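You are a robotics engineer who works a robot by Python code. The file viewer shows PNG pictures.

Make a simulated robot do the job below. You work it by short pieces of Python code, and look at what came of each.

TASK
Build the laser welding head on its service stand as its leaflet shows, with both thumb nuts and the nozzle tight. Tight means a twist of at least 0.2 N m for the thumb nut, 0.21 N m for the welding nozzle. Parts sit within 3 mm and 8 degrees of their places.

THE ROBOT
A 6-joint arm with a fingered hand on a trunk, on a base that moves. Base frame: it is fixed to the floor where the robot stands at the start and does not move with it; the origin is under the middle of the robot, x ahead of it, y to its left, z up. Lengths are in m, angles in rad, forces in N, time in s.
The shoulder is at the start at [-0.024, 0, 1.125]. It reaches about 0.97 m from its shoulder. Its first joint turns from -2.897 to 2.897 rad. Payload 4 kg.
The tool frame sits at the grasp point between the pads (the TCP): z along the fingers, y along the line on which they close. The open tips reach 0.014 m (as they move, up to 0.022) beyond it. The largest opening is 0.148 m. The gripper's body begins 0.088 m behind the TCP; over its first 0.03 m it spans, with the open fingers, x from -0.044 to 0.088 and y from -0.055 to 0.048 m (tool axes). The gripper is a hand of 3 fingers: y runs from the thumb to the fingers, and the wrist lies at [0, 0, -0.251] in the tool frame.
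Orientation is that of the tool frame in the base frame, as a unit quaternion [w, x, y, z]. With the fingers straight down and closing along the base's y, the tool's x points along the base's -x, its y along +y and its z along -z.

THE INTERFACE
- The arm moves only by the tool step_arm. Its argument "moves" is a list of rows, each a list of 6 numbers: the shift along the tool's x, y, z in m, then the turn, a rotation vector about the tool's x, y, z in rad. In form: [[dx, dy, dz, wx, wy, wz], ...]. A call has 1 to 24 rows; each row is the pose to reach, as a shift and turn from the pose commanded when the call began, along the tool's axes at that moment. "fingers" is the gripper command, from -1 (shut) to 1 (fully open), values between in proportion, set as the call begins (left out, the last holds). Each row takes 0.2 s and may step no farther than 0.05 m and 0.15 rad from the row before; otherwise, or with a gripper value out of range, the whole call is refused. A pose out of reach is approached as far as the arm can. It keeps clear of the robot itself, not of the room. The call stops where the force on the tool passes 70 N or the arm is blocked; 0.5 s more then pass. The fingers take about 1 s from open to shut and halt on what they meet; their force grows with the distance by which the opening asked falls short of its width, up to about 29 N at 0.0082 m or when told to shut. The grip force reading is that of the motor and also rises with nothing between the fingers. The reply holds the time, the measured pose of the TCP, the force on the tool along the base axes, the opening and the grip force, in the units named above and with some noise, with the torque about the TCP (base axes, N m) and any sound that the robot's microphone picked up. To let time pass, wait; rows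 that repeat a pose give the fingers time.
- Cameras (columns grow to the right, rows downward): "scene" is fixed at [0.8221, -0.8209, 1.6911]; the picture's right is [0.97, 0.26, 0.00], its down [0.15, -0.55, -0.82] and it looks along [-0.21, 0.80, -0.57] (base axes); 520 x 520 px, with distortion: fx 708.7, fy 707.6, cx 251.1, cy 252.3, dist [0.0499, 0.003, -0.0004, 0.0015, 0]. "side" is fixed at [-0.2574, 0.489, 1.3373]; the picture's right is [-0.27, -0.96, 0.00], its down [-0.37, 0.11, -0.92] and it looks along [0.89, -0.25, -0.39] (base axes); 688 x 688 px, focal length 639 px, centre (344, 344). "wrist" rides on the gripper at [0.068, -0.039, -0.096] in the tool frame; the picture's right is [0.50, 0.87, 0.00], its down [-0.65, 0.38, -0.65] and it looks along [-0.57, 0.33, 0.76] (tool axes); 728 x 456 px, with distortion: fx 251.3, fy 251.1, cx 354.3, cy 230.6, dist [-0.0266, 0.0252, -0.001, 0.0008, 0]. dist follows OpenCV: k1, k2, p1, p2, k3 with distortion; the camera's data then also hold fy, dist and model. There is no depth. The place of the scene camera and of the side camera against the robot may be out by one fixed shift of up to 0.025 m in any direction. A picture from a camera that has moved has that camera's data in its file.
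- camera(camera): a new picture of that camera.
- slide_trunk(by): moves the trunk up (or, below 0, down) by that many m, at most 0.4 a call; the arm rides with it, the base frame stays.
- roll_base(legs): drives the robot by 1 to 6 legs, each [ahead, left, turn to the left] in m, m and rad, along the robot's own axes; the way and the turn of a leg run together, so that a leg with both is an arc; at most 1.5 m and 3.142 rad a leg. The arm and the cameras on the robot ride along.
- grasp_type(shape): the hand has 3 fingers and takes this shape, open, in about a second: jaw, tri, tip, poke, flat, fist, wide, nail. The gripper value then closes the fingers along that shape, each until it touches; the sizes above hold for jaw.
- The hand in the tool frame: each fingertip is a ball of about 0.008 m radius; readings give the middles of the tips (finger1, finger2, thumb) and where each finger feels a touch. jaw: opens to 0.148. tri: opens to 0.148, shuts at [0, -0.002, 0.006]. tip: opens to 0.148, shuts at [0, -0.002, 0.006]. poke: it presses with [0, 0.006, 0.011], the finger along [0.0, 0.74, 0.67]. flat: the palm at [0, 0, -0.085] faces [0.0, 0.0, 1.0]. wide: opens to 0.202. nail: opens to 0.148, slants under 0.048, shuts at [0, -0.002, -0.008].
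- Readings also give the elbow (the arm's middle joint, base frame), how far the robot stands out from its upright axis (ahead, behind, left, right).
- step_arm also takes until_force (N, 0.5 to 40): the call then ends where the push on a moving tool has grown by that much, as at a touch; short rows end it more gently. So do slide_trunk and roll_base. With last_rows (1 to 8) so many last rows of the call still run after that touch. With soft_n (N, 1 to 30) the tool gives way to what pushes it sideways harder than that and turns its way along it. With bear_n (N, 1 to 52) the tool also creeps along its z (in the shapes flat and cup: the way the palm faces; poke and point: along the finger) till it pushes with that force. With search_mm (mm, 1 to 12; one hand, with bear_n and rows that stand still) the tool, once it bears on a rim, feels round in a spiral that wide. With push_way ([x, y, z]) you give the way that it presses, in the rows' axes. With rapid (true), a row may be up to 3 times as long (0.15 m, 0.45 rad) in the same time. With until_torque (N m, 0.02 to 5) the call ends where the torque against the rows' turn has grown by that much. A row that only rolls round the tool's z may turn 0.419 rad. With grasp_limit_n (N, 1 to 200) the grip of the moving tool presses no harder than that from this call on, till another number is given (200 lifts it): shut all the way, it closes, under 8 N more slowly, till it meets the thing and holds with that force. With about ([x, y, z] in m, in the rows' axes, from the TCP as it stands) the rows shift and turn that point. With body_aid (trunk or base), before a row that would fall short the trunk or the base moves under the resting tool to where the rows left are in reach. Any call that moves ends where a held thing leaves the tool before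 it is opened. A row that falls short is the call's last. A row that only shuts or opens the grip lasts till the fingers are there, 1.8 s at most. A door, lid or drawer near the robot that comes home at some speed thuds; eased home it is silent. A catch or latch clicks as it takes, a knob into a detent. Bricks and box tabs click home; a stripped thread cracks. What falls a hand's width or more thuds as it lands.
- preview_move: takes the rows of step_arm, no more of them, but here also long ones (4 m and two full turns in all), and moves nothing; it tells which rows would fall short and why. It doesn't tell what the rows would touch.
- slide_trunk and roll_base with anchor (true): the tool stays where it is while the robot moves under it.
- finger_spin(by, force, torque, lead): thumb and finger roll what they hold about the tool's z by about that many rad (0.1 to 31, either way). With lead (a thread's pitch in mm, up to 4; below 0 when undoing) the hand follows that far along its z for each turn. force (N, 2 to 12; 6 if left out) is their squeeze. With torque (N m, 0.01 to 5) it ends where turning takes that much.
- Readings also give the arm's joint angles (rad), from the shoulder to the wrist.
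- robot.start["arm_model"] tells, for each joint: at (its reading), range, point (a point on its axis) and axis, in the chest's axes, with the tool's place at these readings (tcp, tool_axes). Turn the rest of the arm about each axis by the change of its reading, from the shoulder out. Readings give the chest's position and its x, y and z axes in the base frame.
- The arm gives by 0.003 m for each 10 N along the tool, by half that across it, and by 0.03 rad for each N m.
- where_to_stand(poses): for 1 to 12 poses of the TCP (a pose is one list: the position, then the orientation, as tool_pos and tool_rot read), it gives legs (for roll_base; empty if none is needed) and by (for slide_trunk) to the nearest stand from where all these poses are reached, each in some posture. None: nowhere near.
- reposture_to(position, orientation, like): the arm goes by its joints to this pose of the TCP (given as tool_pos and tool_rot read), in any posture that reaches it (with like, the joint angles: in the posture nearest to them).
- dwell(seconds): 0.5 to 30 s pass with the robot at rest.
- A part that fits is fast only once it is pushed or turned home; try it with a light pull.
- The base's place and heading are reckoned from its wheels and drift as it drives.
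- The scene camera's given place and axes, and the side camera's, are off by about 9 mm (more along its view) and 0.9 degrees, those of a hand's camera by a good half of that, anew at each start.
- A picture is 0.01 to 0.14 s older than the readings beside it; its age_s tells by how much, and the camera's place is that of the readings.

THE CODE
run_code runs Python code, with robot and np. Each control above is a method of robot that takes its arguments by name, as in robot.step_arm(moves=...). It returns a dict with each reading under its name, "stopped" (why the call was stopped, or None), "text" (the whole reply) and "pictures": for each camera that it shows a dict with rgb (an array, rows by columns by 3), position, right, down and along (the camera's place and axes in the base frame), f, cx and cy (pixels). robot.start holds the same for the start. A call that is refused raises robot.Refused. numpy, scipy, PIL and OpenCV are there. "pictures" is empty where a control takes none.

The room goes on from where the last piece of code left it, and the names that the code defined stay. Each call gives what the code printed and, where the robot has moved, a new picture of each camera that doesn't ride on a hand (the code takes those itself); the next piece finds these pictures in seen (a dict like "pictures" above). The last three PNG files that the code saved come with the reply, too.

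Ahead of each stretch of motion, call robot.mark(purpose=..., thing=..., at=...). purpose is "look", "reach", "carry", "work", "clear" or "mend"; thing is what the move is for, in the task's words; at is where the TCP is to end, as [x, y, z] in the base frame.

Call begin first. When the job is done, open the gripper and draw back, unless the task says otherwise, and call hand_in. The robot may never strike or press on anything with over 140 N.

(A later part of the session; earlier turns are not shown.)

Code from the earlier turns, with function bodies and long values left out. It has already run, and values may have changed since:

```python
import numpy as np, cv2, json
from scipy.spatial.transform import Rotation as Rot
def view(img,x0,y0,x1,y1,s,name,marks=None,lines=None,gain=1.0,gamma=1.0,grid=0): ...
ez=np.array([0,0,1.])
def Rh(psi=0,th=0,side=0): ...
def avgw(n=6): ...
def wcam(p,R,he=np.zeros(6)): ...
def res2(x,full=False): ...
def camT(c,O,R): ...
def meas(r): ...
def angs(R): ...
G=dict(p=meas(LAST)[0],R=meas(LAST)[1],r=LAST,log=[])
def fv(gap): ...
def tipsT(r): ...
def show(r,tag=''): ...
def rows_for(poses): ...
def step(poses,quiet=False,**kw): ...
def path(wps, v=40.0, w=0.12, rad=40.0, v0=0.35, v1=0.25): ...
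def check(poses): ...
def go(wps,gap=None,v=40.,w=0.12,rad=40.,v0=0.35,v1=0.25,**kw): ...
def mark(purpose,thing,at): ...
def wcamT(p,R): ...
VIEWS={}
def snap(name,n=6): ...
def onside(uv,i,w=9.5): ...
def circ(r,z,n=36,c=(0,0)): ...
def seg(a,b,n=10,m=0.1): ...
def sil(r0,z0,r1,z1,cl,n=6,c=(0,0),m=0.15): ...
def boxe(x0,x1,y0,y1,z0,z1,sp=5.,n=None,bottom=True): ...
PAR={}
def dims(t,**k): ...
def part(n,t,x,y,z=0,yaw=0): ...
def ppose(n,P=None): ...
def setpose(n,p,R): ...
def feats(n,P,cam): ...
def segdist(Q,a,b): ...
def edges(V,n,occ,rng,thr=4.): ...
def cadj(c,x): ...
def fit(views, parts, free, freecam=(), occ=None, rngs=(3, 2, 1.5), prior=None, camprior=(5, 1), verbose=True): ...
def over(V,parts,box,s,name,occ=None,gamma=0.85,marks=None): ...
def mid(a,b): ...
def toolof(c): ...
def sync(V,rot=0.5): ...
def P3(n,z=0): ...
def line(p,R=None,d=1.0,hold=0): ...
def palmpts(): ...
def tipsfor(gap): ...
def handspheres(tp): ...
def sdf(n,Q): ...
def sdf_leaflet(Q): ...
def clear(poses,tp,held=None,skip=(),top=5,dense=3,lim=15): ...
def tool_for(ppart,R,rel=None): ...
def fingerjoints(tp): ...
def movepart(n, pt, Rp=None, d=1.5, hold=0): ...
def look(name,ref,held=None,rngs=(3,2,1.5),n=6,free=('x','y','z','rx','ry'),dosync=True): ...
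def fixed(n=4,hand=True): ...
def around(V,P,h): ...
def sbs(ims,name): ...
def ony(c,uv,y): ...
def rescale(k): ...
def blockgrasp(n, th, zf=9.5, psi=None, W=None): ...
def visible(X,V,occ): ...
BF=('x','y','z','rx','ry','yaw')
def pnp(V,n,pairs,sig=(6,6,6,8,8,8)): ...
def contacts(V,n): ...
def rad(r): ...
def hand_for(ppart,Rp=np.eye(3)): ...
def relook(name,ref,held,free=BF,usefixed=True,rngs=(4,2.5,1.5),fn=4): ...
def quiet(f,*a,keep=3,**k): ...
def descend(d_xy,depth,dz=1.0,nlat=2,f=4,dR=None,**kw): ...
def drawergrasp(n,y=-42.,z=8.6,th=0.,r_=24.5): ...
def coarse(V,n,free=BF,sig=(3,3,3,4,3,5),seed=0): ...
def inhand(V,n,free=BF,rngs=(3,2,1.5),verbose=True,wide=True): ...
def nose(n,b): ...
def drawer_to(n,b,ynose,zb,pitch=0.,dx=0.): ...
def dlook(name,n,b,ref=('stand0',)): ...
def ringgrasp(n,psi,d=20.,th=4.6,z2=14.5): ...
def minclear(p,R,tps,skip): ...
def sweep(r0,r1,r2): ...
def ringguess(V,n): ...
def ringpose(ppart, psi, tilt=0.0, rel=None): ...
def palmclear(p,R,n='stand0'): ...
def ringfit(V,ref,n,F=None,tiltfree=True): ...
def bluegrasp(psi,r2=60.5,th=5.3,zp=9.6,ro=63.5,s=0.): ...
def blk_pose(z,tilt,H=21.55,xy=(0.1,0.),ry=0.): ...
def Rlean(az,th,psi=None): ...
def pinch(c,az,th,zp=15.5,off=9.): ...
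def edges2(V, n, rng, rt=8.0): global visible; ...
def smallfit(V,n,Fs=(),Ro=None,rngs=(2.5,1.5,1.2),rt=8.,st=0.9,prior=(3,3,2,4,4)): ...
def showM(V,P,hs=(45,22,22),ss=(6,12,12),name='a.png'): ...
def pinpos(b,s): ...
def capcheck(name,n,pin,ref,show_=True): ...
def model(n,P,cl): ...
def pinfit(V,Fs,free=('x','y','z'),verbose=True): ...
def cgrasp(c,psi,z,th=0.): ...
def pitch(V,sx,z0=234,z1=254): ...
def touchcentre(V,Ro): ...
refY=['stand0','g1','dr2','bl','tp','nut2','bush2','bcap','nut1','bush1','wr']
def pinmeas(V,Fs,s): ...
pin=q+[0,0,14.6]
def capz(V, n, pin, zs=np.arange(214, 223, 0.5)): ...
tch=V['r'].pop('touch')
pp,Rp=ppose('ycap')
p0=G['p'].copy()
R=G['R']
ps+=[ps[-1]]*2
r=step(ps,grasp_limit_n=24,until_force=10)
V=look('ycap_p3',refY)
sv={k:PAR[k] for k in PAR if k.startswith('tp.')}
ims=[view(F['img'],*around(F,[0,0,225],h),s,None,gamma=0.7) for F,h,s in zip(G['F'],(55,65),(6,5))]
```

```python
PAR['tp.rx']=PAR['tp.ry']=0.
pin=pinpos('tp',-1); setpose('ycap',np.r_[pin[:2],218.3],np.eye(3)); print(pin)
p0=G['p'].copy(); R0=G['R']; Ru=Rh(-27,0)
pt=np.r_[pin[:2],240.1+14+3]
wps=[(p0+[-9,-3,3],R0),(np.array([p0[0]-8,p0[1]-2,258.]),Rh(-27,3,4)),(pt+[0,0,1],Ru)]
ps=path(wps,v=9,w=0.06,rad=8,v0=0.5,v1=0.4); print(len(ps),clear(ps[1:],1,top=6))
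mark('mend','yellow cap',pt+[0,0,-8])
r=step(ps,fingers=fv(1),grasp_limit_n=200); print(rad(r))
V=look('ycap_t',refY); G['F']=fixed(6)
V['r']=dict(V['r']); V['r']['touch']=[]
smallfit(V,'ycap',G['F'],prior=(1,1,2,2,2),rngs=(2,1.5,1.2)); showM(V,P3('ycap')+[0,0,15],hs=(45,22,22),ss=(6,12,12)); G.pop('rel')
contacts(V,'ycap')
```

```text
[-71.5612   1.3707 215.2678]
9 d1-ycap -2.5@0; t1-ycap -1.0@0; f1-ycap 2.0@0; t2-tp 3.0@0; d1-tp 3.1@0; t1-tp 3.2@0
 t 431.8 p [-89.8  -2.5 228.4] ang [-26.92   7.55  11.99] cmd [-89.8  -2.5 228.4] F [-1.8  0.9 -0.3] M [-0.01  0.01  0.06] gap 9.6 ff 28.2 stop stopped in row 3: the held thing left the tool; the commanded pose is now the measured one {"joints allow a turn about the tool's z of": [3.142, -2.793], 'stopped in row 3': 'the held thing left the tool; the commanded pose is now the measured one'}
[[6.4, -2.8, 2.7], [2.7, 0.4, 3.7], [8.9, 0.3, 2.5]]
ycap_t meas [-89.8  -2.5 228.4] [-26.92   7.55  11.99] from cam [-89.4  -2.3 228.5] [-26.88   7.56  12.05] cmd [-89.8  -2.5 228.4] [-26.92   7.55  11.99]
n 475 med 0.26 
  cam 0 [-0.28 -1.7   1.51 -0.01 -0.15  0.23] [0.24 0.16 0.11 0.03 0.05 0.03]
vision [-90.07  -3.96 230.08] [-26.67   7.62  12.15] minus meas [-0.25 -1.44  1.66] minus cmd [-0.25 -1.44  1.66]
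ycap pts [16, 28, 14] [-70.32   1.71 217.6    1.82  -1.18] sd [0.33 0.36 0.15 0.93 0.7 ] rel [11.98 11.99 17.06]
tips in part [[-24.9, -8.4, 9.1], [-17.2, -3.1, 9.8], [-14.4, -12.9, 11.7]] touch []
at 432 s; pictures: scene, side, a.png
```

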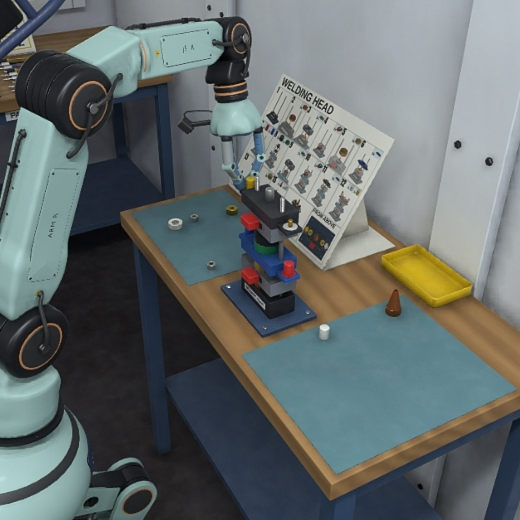

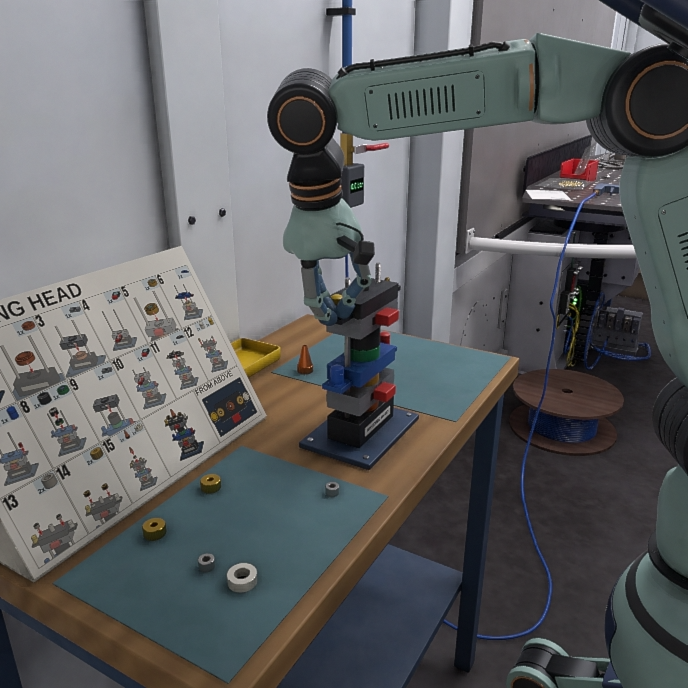

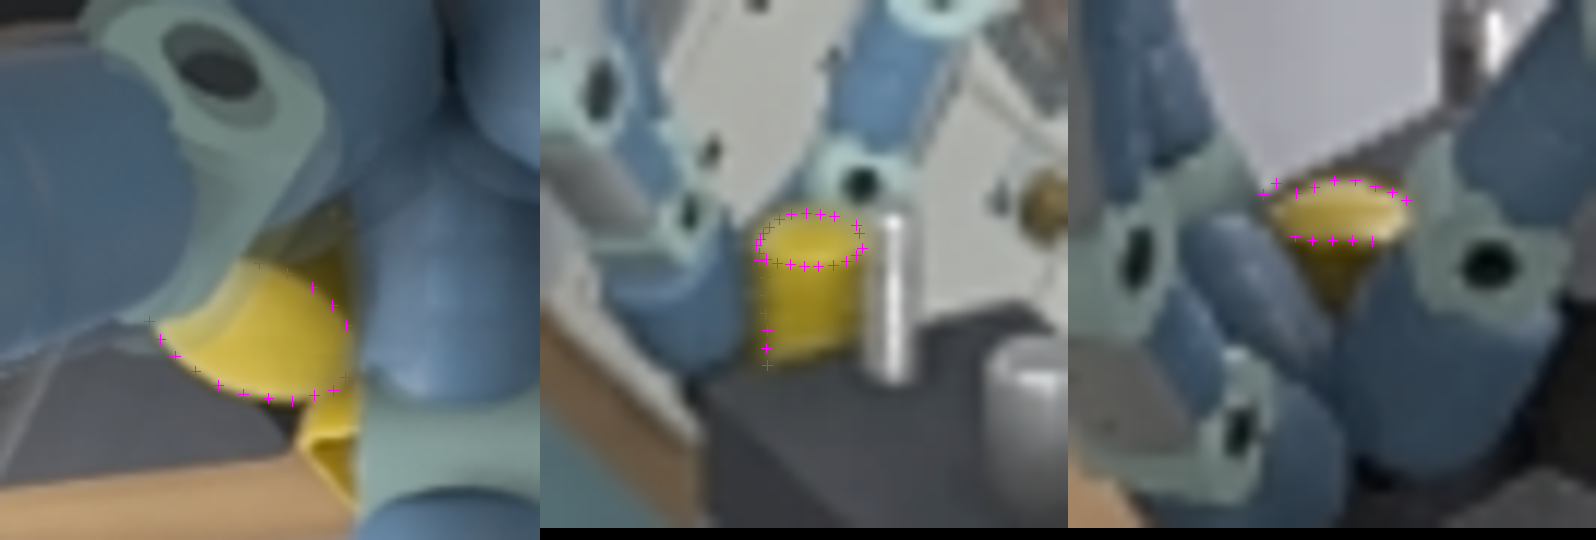

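```python
pc=P3('ycap'); p0=G['p'].copy(); R0=G['R']
pt=np.r_[(pc[:2]+pin[:2])/2,239.5+14+3]
wps=[(p0+[-5,-1,4],R0),(np.array([p0[0]-4,p0[1],258.]),Rh(-27,3,4)),(pt+[0,0,1],Ru)]
ps=path(wps,v=9,w=0.06,rad=8,v0=0.5,v1=0.4); print(len(ps),clear(ps[1:],1,top=6))
r=step(ps+[ps[-1]],fingers=fv(1)); print(rad(r))
V=look('ycap_t2',refY); G['F']=fixed(6)
V['r']=dict(V['r']); V['r']['touch']=[]
smallfit(V,'ycap',G['F'],prior=(1,1,2,2,2),rngs=(2,1.5,1.2)); showM(V,P3('ycap')+[0,0,15],hs=(45,22,22),ss=(6,12,12)); G.pop('rel')
contacts(V,'ycap')
```

```text
8 d1-ycap 1.2@0; t1-ycap 2.4@0; t2-ycap 4.2@6; t0-ycap 4.3@6; d2-ycap 6.1@0; t1-tp 7.2@0
 t 434.4 p [-68.    2.5 256.9] ang [-27.05   0.01   0.26] cmd [-70.9   1.5 257.5] F [-0.1  0.3  0.1] M [-0.01 -0.02  0.01] gap 0.0 ff 29.2 stop None {"joints allow a turn about the tool's z of": [3.316, -2.618]}
[[6.4, -1.6, 6.9], [4.4, -1.8, 6.4], [5.5, -0.6, 5.1]]
ycap_t2 meas [-68.    2.5 256.9] [-27.05   0.01   0.26] from cam [-68.7   4.2 255.2] [-26.93  -0.01  -0.02] cmd [-70.9   1.5 257.5] [-27.   0.  -0.]
n 577 med 0.24 
  cam 0 [-0.16 -1.08  0.76 -0.   -0.3   0.22] [0.2  0.13 0.19 0.03 0.04 0.02]
vision [-69.83   1.31 257.85] [-26.77   0.13   0.35] minus meas [-1.8  -1.18  0.92] minus cmd [ 1.11 -0.23  0.35]
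ycap pts [21, 26, 39] [-71.52   0.44 218.23  -0.61  -0.06] sd [0.14 0.2  0.2  0.66 0.67] rel [-1.36 -1.63 39.6 ]
tips in part [[-4.5, -1.4, 32.7], [2.1, 5.3, 33.3], [5.3, -3.8, 34.5]] touch []
at 434 s; pictures: scene, side, a.png
```

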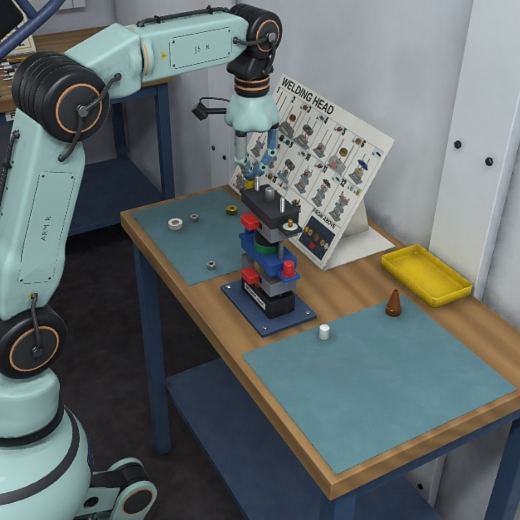

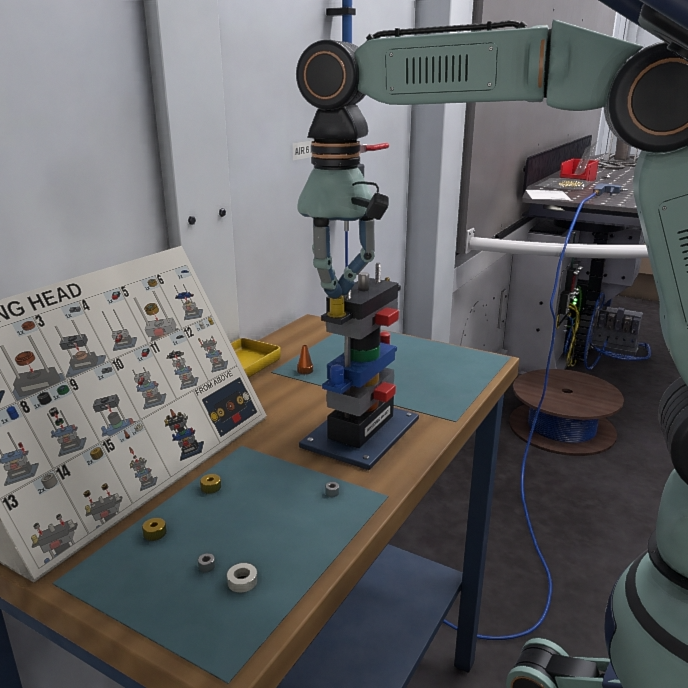

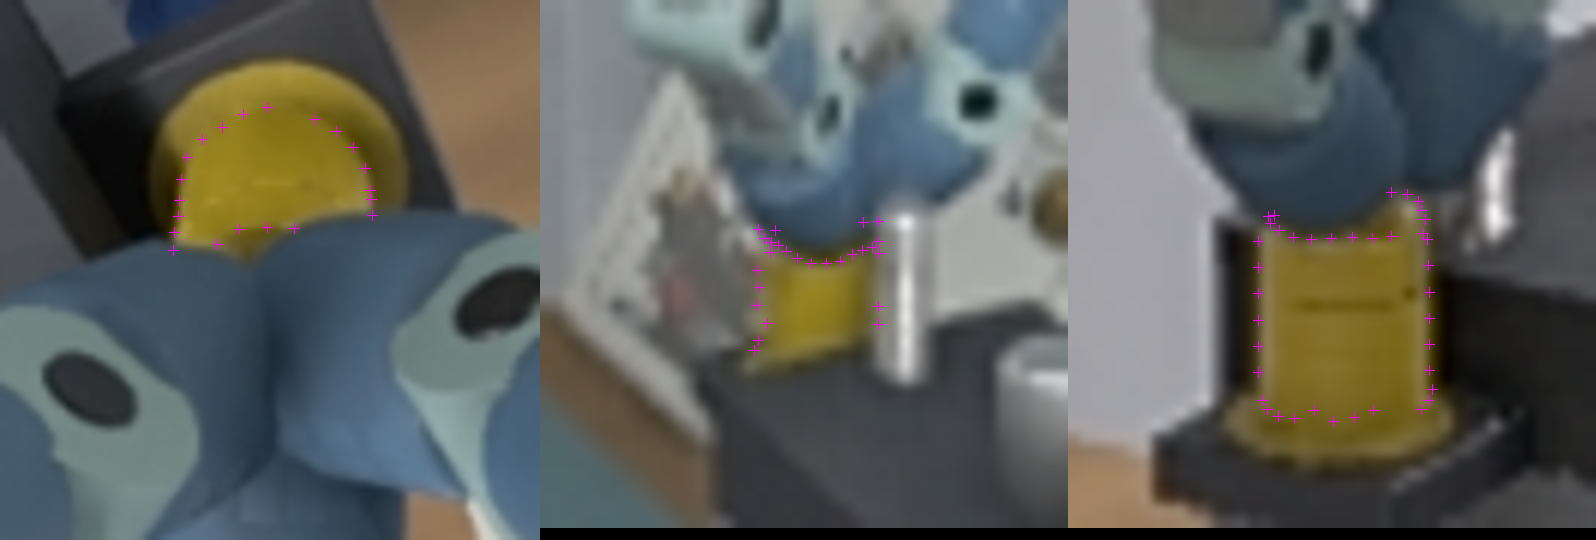

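```python
mark('work','yellow cap',G['p']+[0,0,-12])
r=descend([-0.7,0],18,dz=0.9,nlat=1,f=16); print(rad(r))
V=look('ycap_p4',refY); G['F']=fixed(6)
V['r']=dict(V['r']); V['r']['touch']=[]
setpose('ycap',P3('ycap')+[0,0,-3],np.eye(3))
smallfit(V,'ycap',G['F'],prior=(1,1,2,2,2),rngs=(3,2,1.5,1.2)); showM(V,P3('ycap')+[0,0,15],hs=(45,22,22),ss=(6,12,12)); G.pop('rel')
```

```text
t 438.0 p [-70.7   3.3 253. ] ang [-27.05   0.3   -0.12] cmd [-70.7   3.3 253. ] F [-0.   1.4  4.3] M [-0.01 -0.01  0.  ] gap 0.0 ff 28.8 stop stopped in row 15: the force on the tool changed by as much as was asked; the commanded pose now lies on the row's line, as far along as the tool got {"joints allow a turn about the tool's z of": [3.316, -2.618], 'heard': 'snap', 'stopped in row 15': "the force on the tool changed by as much as was asked; the commanded pose now lies on the row's line, as far along as the tool got"}
[[5.5, -5.3, 6.0], [-0.2, -7.2, 3.2], [3.1, 0.4, 3.6]]
ycap_p4 meas [-70.7   3.3 253. ] [-27.05   0.3   -0.12] from cam [-72.3   4.2 252.8] [-26.91   0.26  -0.37] cmd [-70.7   3.3 253. ] [-27.05   0.3   -0.12]
n 542 med 0.29 
  cam 0 [ 0.78  0.02  0.77 -0.27  0.19  0.2 ] [0.23 0.15 0.24 0.03 0.05 0.02]
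vision [-70.79   3.18 253.36] [-26.8   -0.03  -0.25] minus meas [-0.06 -0.12  0.33] minus cmd [-0.06 -0.12  0.33]
ycap pts [22, 25, 40] [-71.39   0.13 215.13   3.09  -3.23] sd [0.13 0.15 0.23 0.65 0.66] rel [ 1.01 -2.97 38.23]
at 438 s; pictures: scene, side, a.png
```

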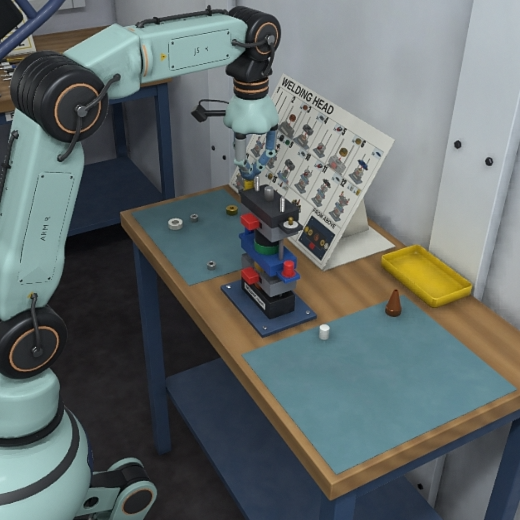

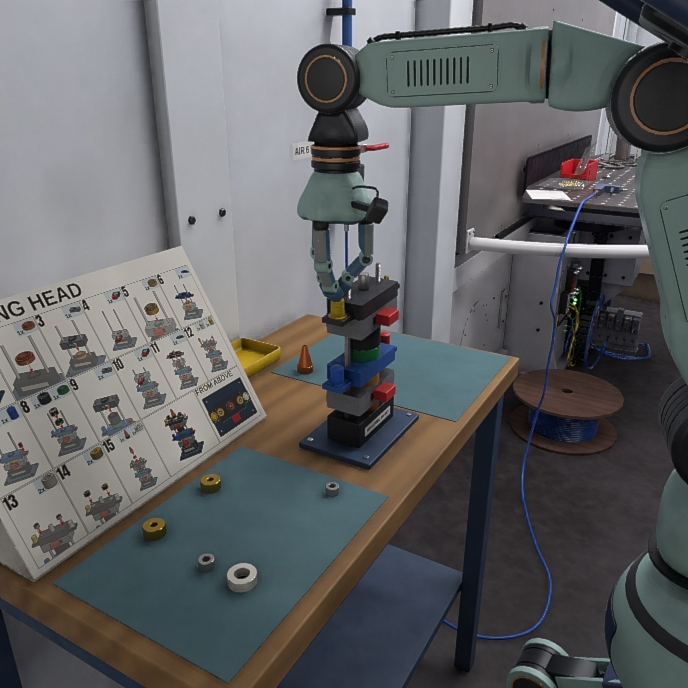

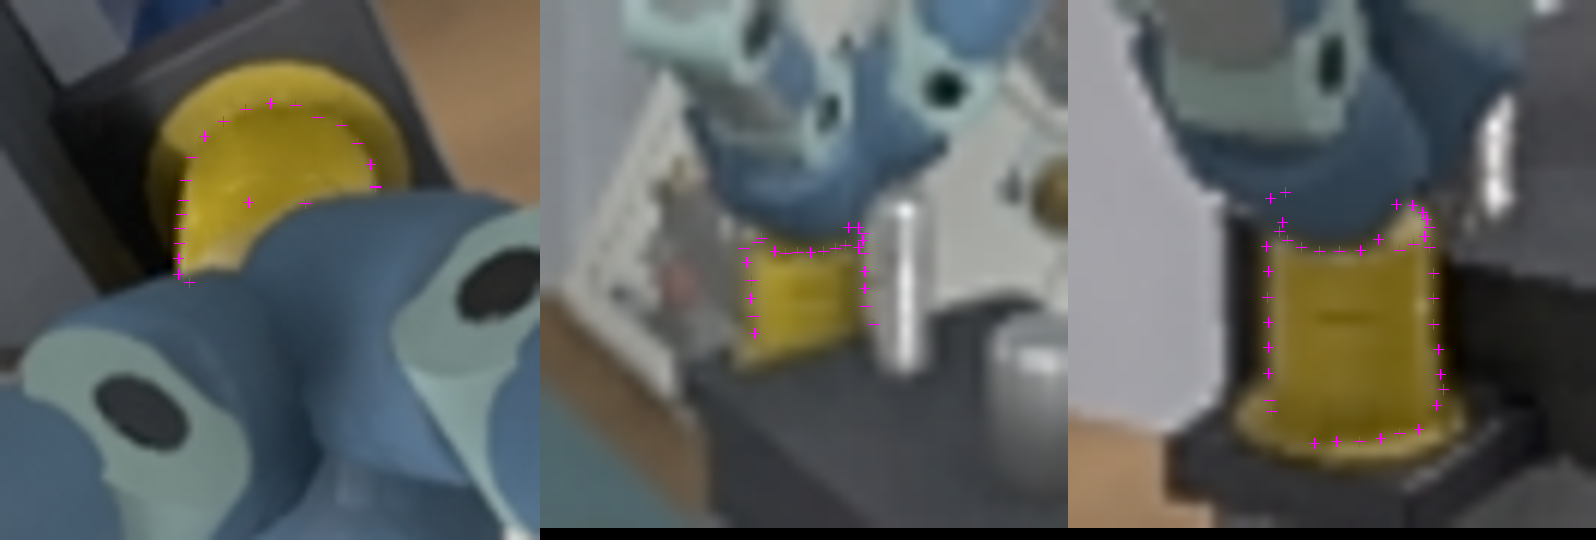

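```python
setpose('ycap',[-71.5,0.6,216.0],np.eye(3)); R=G['R']; p0=G['p'].copy()
pg=np.array([-73.0,0.6,240.5])
print(clear([(pg+[0,0,15],R),(pg,R)],26,top=5))
mark('work','yellow cap',pg)
p1=np.array([-72.6,1.2,257.])
r=step([(p1,R)]*4,fingers=fv(26),grasp_limit_n=200); print(rad(r))
assert min(x[0] for x in rad(r))>18
r=go([(pg,R)],v=7,until_force=4)
V=look('ycap_q',refY); print((G['p']-pg).round(1)); contacts(V,'ycap')
```

```text
t2-tp -0.4@1; t1-tp 1.8@1; t2-ycap 2.9@1; t1-ycap 3.1@1; d2-tp 3.2@1
 t 439.0 p [-72.5   1.2 254.2] ang [-26.93  -0.05   0.1 ] cmd [-72.6   1.2 257. ] F [ 0.4 -0.5 -0.5] M [ 0.01  0.01 -0.02] gap 26.7 ff 0.0 stop None {'mean force': [0.13, -0.01, 0.01], "joints allow a turn about the tool's z of": [3.316, -2.618]}
[[20.9, -0.8, 6.4], [21.0, 0.5, 6.1], [20.8, 0.7, 5.8]]
 t 440.5 p [-72.    0.2 238.2] ang [-26.93  -0.05   0.1 ] cmd [-73.    0.6 240.5] F [-0.9 -0.2  1.2] M [-0.02  0.01  0.  ] gap 27.0 ff 0.0 stop None {'touch': [None, None, [-0.005, -0.0269, 0.0098]], "joints allow a turn about the tool's z of": [3.316, -2.618]}
ycap_q meas [-72.    0.2 238.2] [-26.93  -0.05   0.1 ] from cam [-73.1   1.3 237.3] [-26.92  -0.21   0.08] cmd [-73.    0.6 240.5] [-26.9    0.13  -0.23]
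n 550 med 0.31 
  cam 0 [ 0.   -0.38  0.15 -0.39 -0.05  0.14] [0.21 0.21 0.16 0.04 0.04 0.02]
vision [-72.87  -0.28 239.17] [-26.78  -0.37   0.21] minus meas [-0.9  -0.46  0.94] minus cmd [ 0.13 -0.88 -1.33]
[ 0.1 -0.9 -1.3]
tips in part [[-22.6, -1.8, 17.1], [8.5, 17.6, 16.9], [10.4, -18.9, 18.3]] touch [None, None, [17.6, -20.7, 13.5]]
at 441 s; pictures: scene, side
```

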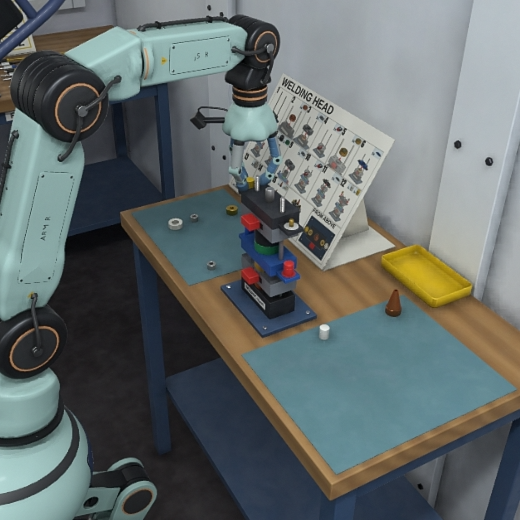

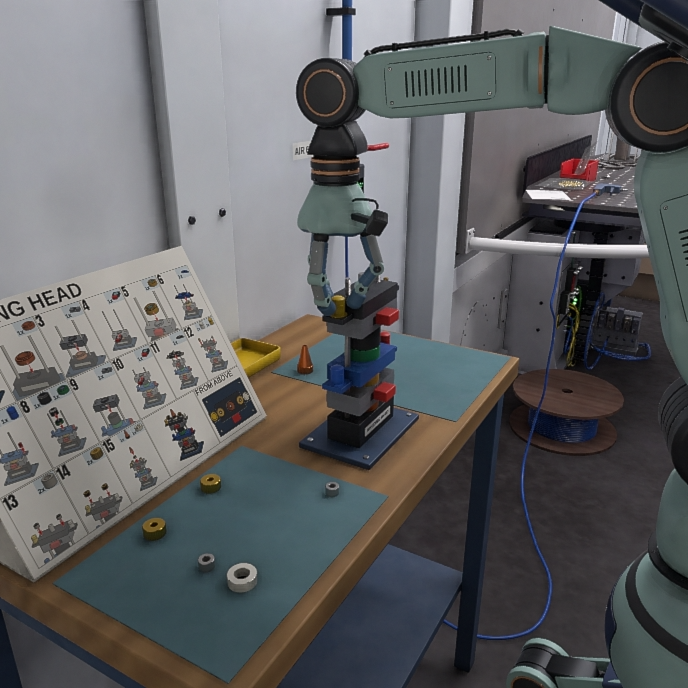

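```python
p0=G['p'].copy(); R=G['R']
r=step([(p0+[0.8,0.6,0],R)]*4,fingers=fv(10),grasp_limit_n=7); print(rad(r))
p0=G['p'].copy()
r=step([(p0+[0,0,0.8*k],R) for k in range(1,8)]+[(p0+[0,0,5.6],R)]*2,until_force=3); print(rad(r))
V=look('ycap_pull',refY); G['F']=fixed(6)
sv={k:PAR[k] for k in PAR if k.startswith('tp.')}
fit([(V,refY)]+[(F,['tp']) for F in G['F']],None,['tp.'+a for a in BF],freecam=[0],rngs=(3,2,1.5),camprior=(2,0.4))
setpose('ycap',pinpos('tp',-1)+[0,0,1],np.eye(3)); print(pinpos('tp',-1))
smallfit(V,'ycap',G['F'],prior=(1,1,2,2,2),rngs=(3,2,1.5,1.2)); showM(V,P3('ycap')+[0,0,15],hs=(45,22,22),ss=(6,12,12)); G.pop('rel')
```

```text
t 441.8 p [-71.8   0.7 238.5] ang [-26.93  -0.05   0.1 ] cmd [-72.1   0.3 239.2] F [0.6 0.2 0.1] M [-0.06 -0.   -0.04] gap 17.3 ff 4.7 stop None {'mean force': [0.26, -0.26, 0.12], 'touch': [[0.0072, 0.0041, 0.0049], [-0.008, 0.0033, 0.0063], [-0.0002, -0.0098, 0.0058]], "joints allow a turn about the tool's z of": [3.316, -2.618]}
[[13.6, 0.5, 5.1], [15.0, -0.4, 5.8], [15.9, -0.4, 6.1]]
 t 444.0 p [-71.3   1.1 242.5] ang [-26.93  -0.15   0.06] cmd [-72.1   0.3 244.8] F [-0.8 -0.2 -2.4] M [-0.02  0.01 -0.02] gap 18.3 ff 6.1 stop None {'mean force': [0.17, 0.25, -2.45], 'touch': [[0.0066, 0.0025, 0.0052], [-0.0085, 0.0038, 0.0051], [0.0003, -0.0101, 0.0056]], "joints allow a turn about the tool's z of": [3.316, -2.618]}
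[[14.0, 0.1, 4.8], [13.9, 0.7, 4.2], [16.7, -0.1, 4.4]]
ycap_pull meas [-71.3   1.1 242.5] [-26.93  -0.15   0.06] from cam [-72.1   2.2 242.5] [-26.91  -0.13   0.14] cmd [-72.1   0.3 244.8] [-26.85  -0.2    0.1 ]
n 529 med 0.24 
  cam 0 [-0.97 -1.4   0.73  0.05 -0.22  0.13] [0.19 0.16 0.17 0.03 0.04 0.02]
vision [-72.69  -0.4  244.79] [-26.77  -0.02   0.27] minus meas [-1.34 -1.5   2.26] minus cmd [-0.62 -0.72  0.02]
n 835 med 0.2 tp.x=-0.42(0.17) tp.y=0.25(0.13) tp.z=210.45(0.12) tp.rx=-0.06(0.25) tp.ry=2.35(0.13) tp.yaw=0.11(0.12)
  cam 0 [ 0.09  0.06  0.01 -0.01  0.01  0.  ] [0.19 0.16 0.14 0.03 0.04 0.02]
[-72.0204   0.1231 220.6806]
ycap pts [27, 12, 26] [-72.04  -0.2  222.17   0.34   2.93] sd [0.26 0.24 0.22 0.62 0.81] rel [ 0.34  0.41 22.61]
at 444 s; pictures: scene, side, a.png
```

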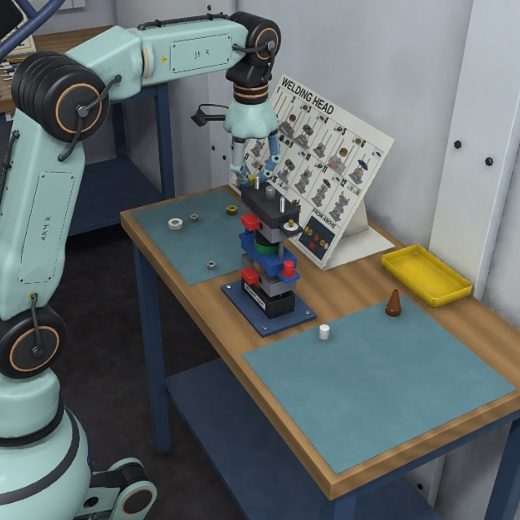

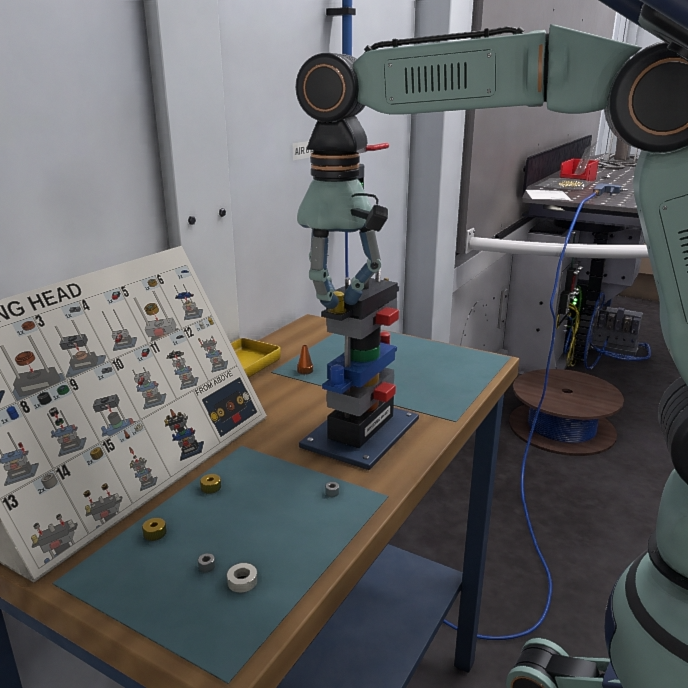

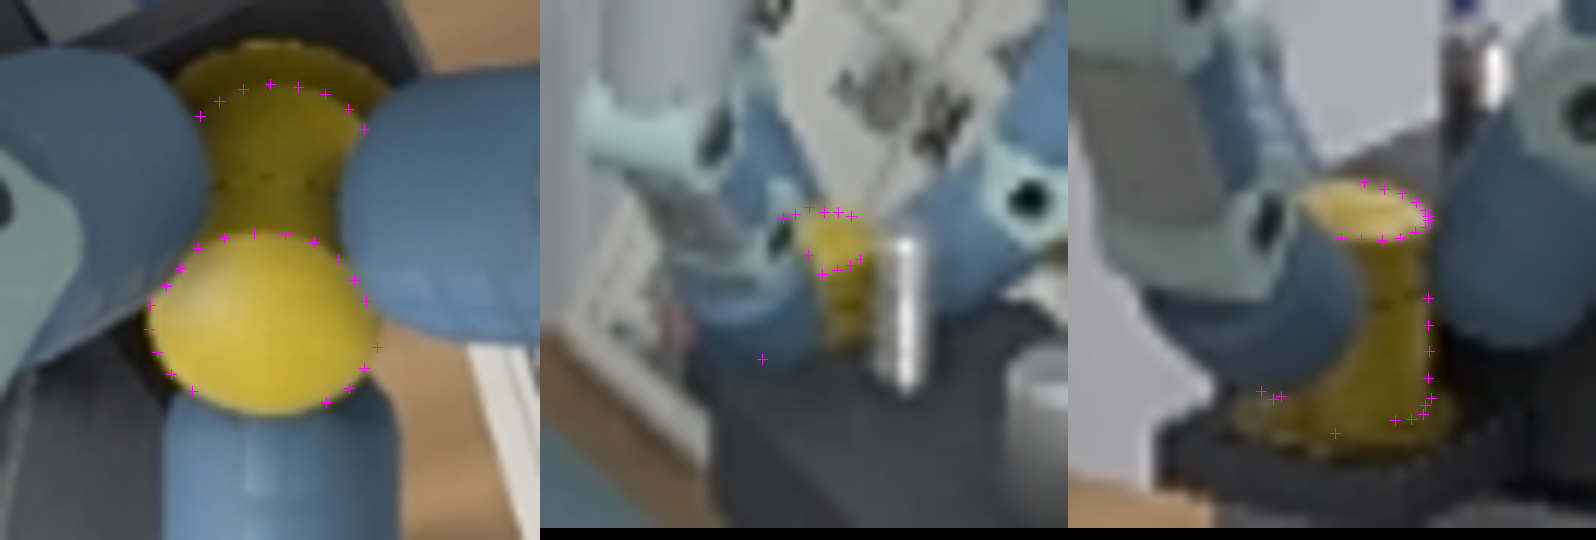

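```python
PAR.update(sv); PAR['tp.x']=-0.3; PAR['tp.y']=0.1; PAR['tp.yaw']=0.; setpose('ycap',[-72.2,0,216.4],np.eye(3))
def lgrasp(c,az,th,psi,z):
    R=Rlean(az,th,psi); return np.asarray(c,float)+[0,0,z]-R@ez*6,R
pgw,Rgw=lgrasp(P3('wcap'),0,8,30,16.8); phw=pgw+[0,0,22]
sv2=(G['p'].copy(),G['R'].copy()); G['p']=G['p']+[0,0,-5]
wpsw=[(G['p']+[0,0,42],G['R']),(np.array([20,5,292.]),Rh(0,0)),(np.array([165,35,275.]),Rgw),(phw+[20,3,90],Rgw),(phw+[3,0,25],Rgw),(phw,Rgw)]
ps=path(wpsw); print(len(ps),clear(ps,28,top=10,lim=25)); G['p'],G['R']=sv2; print(check(ps))
print('grasp',clear([(phw,Rgw),(pgw,Rgw)],28,top=8,lim=25))
pp,Rp=lgrasp(pinpos('tp',1)+[0,0,1.2],0,8,30,16.8)
print('place',clear([(pp+[0,0,30],Rp),(pp+[0,0,-7],Rp)],12,top=8)); print('open',clear([(pp+[0,0,30],Rp),(pp,Rp)],26,top=8))
```

```text
18 t1-ycap 7.2@0; t2-ycap 7.9@0; t0-ycap 8.1@0; t2-tp 10.6@0; t2-wcap 10.8@17; t1-tp 11.1@0; t2-stand0 12.2@1; d2-stand0 13.6@0; t1-stand0 14.3@0; t1-wcap 14.4@17
{'n': 18, 'err': np.float64(0.0), 'margin': array([2.48, 1.48, 0.95, 2.64, 0.33, 0.99]), 'q6': np.float64(1.08), 'dq': np.float64(0.21), 'end': array([ 0.3 ,  0.29,  1.62,  0.22,  1.08, -2.01])}
grasp t2-wcap 4.5@1; t0-wcap 4.7@1; t1-wcap 4.7@1; t2-mat 5.8@1; d0-wcap 8.7@1; d1-wcap 8.7@1; d2-wcap 9.6@1; t1-mat 10.3@1
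place d0-tp -0.4@1; d1-tp -0.4@1; t2-tp 1.1@1; t0-tp 1.2@1; t1-tp 1.2@1; d2-tp 7.0@1; f0-tp 8.1@1; f1-tp 8.1@1
open t0-tp -0.3@1; t1-tp -0.3@1; d0-tp 4.2@1; d1-tp 4.2@1; t2-tp 8.2@1; t0-stand0 13.1@0; t1-stand0 13.2@0; d0-stand0 14.2@1
at 444 s; pictures: none, as the robot has not moved
```

```python
pgw,Rgw=lgrasp(P3('wcap'),0,11,30,16.8); phw=pgw+[0,0,22]
p0=G['p'].copy(); R=G['R']
mark('clear','yellow cap',p0+[0,0,37])
r=step([(p0+[0,0,-z],R) for z in (1.5,3.2,4.4,4.9)])
p0=G['p'].copy()
r=step([(p0+[-0.7,0,0.6],R)]*4,fingers=fv(25),grasp_limit_n=200); print(rad(r))
assert min(x[0] for x in rad(r))>18.5
r=go([(G['p']+[-1,0,42],R)],v=20,v0=0.25,v1=0.8)
mark('reach','white cap',pgw)
wpsw=[(np.array([20,5,294.]),Rh(0,0)),(np.array([165,35,275.]),Rgw),(phw+[20,3,90],Rgw),(phw+[3,0,25],Rgw),(phw,Rgw)]
print(clear(path(wpsw),28,top=6,lim=25))
r=go(wpsw,gap=29,v0=0.6)
V=look('wcap_h',['stand0','g2','bl','dr1','noz','wcap'])
over(V,['wcap','noz','stand0','bl'],(120,0,620,456),2,'a.png')
```

```text
t 445.2 p [-70.4  -0.2 239.5] ang [-26.93  -0.05   0.1 ] cmd [-72.7  -0.4 239.9] F [-0.1 -0.2 -1.9] M [-0.03 -0.01  0.01] gap 17.1 ff 4.7 stop None {'touch': [[0.0067, 0.003, 0.005], [-0.0074, 0.0042, 0.0048], [-0.0001, -0.0105, 0.0064]], "joints allow a turn about the tool's z of": [3.316, -2.618]}
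 t 446.8 p [-72.3   0.1 239.3] ang [-26.93  -0.05   0.1 ] cmd [-73.4  -0.4 240.5] F [-1.4 -0.6  0.3] M [ 0.01 -0.01 -0.03] gap 25.6 ff 0.0 stop None {'mean force': [-0.54, 0.73, 0.21], 'touch': [None, None, [-0.0053, -0.0246, 0.0114]], "joints allow a turn about the tool's z of": [3.316, -2.618]}
[[17.9, 0.5, 5.2], [19.7, 1.1, 5.6], [20.4, 0.2, 5.8]]
Traceback (most recent call last):
  File "code223", line 7, in <module>
    assert min(x[0] for x in rad(r))>18.5
           ^^^^^^^^^^^^^^^^^^^^^^^^^^^^^^
AssertionError
at 447 s; pictures: scene, side
```

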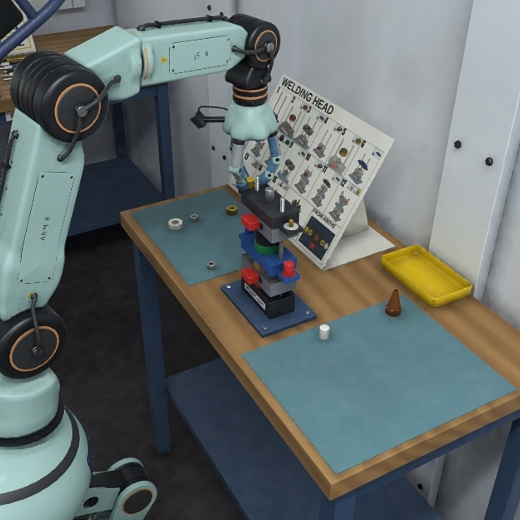

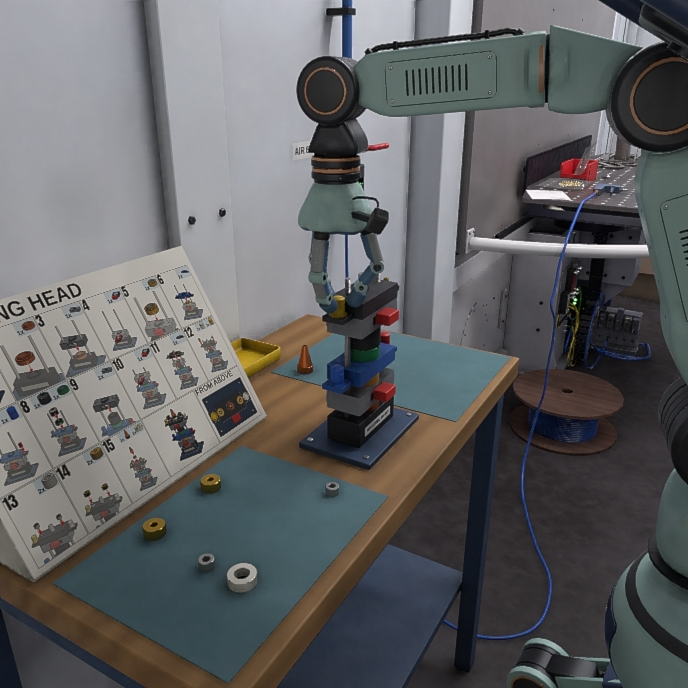

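```python
r=go([(G['p']+[-1,0,42],R)],v=20,v0=0.25,v1=0.8)
mark('reach','white cap',pgw)
wpsw=[(np.array([20,5,294.]),Rh(0,0)),(np.array([165,35,275.]),Rgw),(phw+[20,3,90],Rgw),(phw+[3,0,25],Rgw),(phw,Rgw)]
print(clear(path(wpsw),28,top=6,lim=25))
r=go(wpsw,gap=29,v0=0.6)
V=look('wcap_h',['stand0','g2','bl','dr1','noz','wcap'])
over(V,['wcap','noz','stand0','bl'],(120,0,620,456),2,'a.png')
```

```text
t 448.0 p [-72.5  -0.5 282. ] ang [-26.93  -0.05   0.1 ] cmd [-74.4  -0.4 282.5] F [0.4 0.  0.1] M [-0.02 -0.01  0.  ] gap 25.4 ff 0.1 stop None {"joints allow a turn about the tool's z of": [3.316, -2.618]}
t2-wcap 9.8@16; t0-wcap 14.9@16; t1-wcap 14.9@16; t2-stand0 16.0@1; t0-stand0 16.2@2; d2-wcap 17.7@16
 t 451.7 p [138.4  40.   41.7] ang [29.56  5.36 -9.43] cmd [137.2  40.6  44.7] F [ 0.5  0.1 -0.8] M [0.04 0.   0.03] gap 29.5 ff 0.0 stop None {"joints allow a turn about the tool's z of": [5.061, -0.873]}
wcap_h meas [138.4  40.   41.7] [29.56  5.36 -9.43] from cam [137.3  40.2  41. ] [29.67  5.38 -9.67] cmd [137.2  40.6  44.7] [30.    5.55 -9.56]
n 207 med 0.3 
  cam 0 [ 1.65 -0.17  0.19 -0.13  0.09  0.17] [0.21 0.1  0.29 0.05 0.12 0.03]
vision [138.79  39.87  43.49] [29.9   5.36 -9.7 ] minus meas [ 0.44 -0.14  1.76] minus cmd [ 1.59 -0.73 -1.2 ]
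at 452 s; pictures: scene, side, a.png
```

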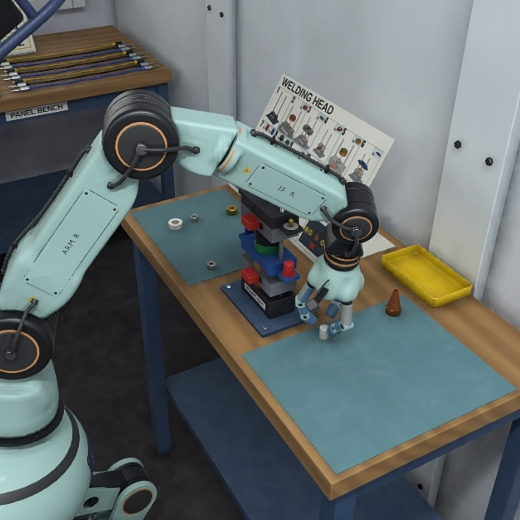

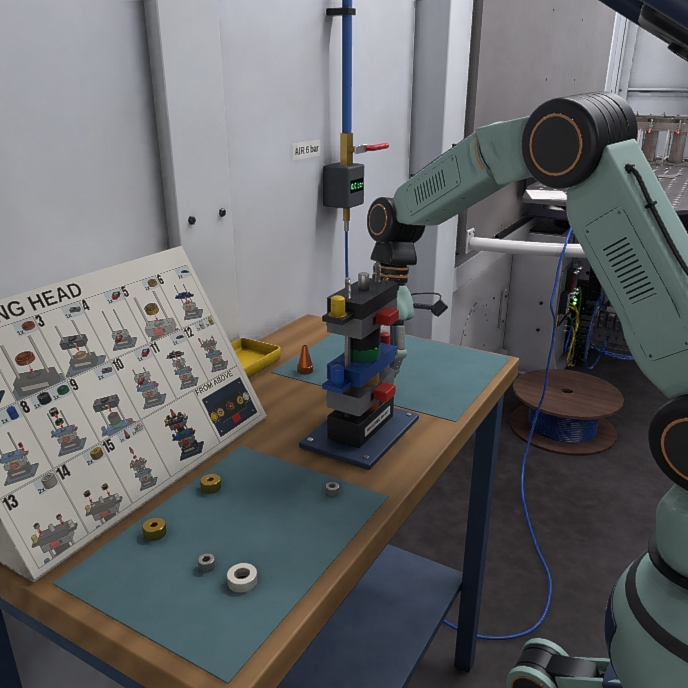

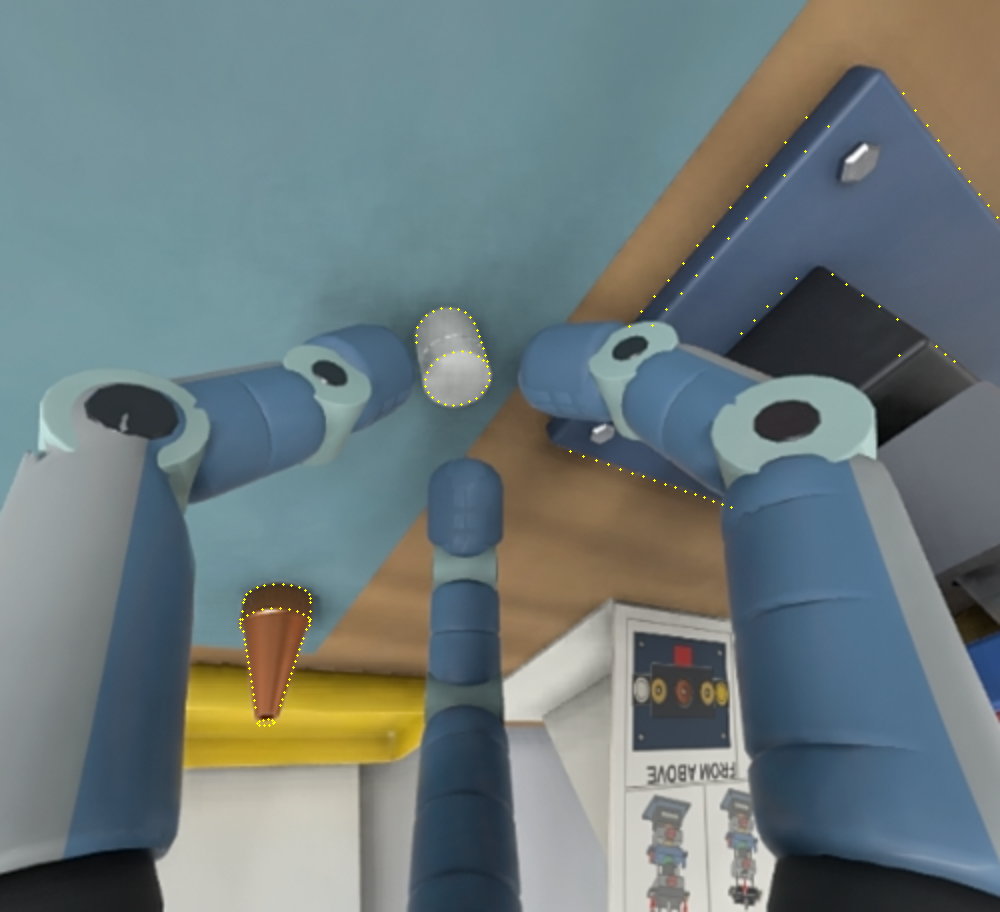

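```python
r=go([(pgw+[0.3,0,0.5],Rgw)],v=10,until_force=6)
V=look('wcap_g',['stand0','noz','wcap'])
print('off',(G['p']-pgw).round(2)); contacts(V,'wcap')
```

```text
t 453.2 p [138.1  40.6  22.4] ang [29.56  5.36 -9.43] cmd [137.5  40.6  23.2] F [-0.6 -0.4  0.6] M [0.01 0.   0.02] gap 29.5 ff 0.1 stop None {"joints allow a turn about the tool's z of": [5.061, -0.873]}
wcap_g meas [138.1  40.6  22.4] [29.56  5.36 -9.43] from cam [137.8  40.3  21.9] [29.6   5.42 -9.62] cmd [137.5  40.6  23.2] [30.    5.55 -9.56]
n 152 med 0.3 
  cam 0 [-0.17 -0.1   0.91  0.17  0.12 -0.02] [0.24 0.17 0.31 0.08 0.13 0.05]
vision [137.35  40.69  23.98] [29.71  5.65 -9.56] minus meas [-0.71  0.12  1.55] minus cmd [-0.14  0.09  0.79]
off [0.16 0.09 1.29]
tips in part [[-10.8, -19.4, 20.2], [-10.1, 20.1, 20.3], [22.2, -0.7, 13.9]] touch []
at 453 s; pictures: scene, side
```

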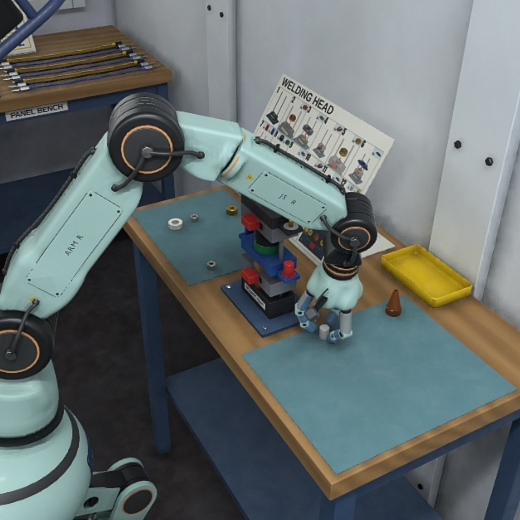

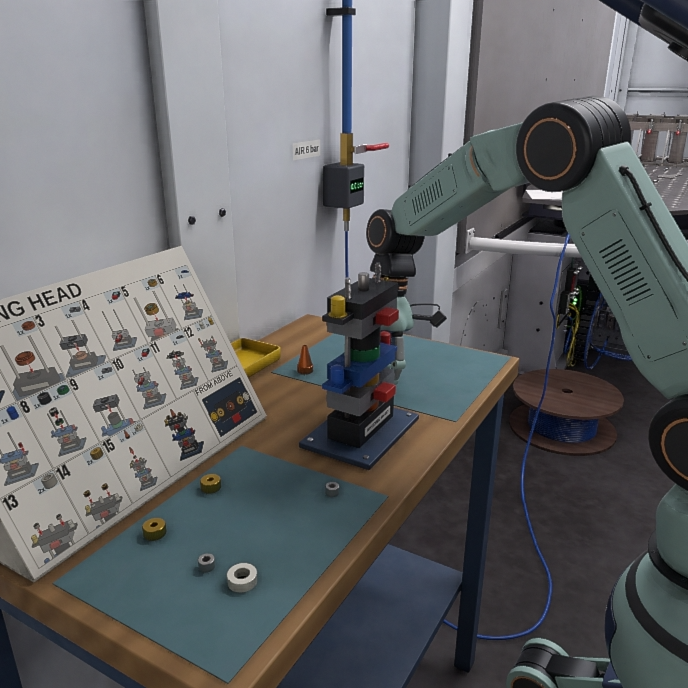

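```python
p1=G['p']+[0,0,-1.6]
r=step([(p1,G['R'])]*5,fingers=fv(10),grasp_limit_n=7); print(rad(r))
V=look('wcap_c',['stand0','noz']); G['F']=fixed(4)
c,T=touchcentre(V,8.9); print(c); setpose('wcap',np.r_[c,0.],np.eye(3))
smallfit(V,'wcap',G['F'][:1],prior=(2,2,0.5,4,4)); contacts(V,'wcap'); showM(V,P3('wcap')+[0,0,10])
```

```text
t 454.4 p [136.8  40.4  20.5] ang [29.56  5.36 -9.43] cmd [137.4  40.7  22.4] F [-0.4  0.3 -0.4] M [ 0.01  0.06 -0.03] gap 16.8 ff 6.6 stop None {'mean force': [-0.03, -0.27, 0.11], 'touch': [[0.0084, 0.0027, 0.0045], [-0.0069, 0.0041, 0.0053], [0.0005, -0.0096, 0.0057]], "joints allow a turn about the tool's z of": [5.061, -0.873]}
[[13.1, -1.2, 6.2], [14.3, 0.4, 4.6], [15.9, -0.3, 4.7]]
wcap_c meas [136.8  40.4  20.5] [29.56  5.36 -9.43] from cam [138.4  39.8  20.6] [29.61  5.4  -9.59] cmd [137.4  40.7  22.4] [29.71  5.55 -9.55]
n 111 med 0.3 
  cam 0 [-0.03  0.13  0.57  0.14 -0.02  0.09] [0.3  0.36 0.49 0.12 0.13 0.09]
vision [137.36  40.72  22.35] [29.73  5.55 -9.43] minus meas [0.57 0.31 1.82] minus cmd [ 0.01  0.03 -0.03]
[137.0376  40.3866]
wcap pts [31, 34] [137.09  40.5    1.76   1.15   1.63] sd [0.29 0.25 0.4  0.45 0.55] rel [ 3.02 -2.02 20.26]
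tips in part [[-6.8, -11.4, 15.6], [-7.7, 13.2, 16.9], [14.6, 0.7, 13.4]] touch [[-3.8, -7.8, 16.7], [-5.2, 7.5, 15.9], [8.2, -0.0, 13.4]]
at 454 s; pictures: scene, side, a.png
```

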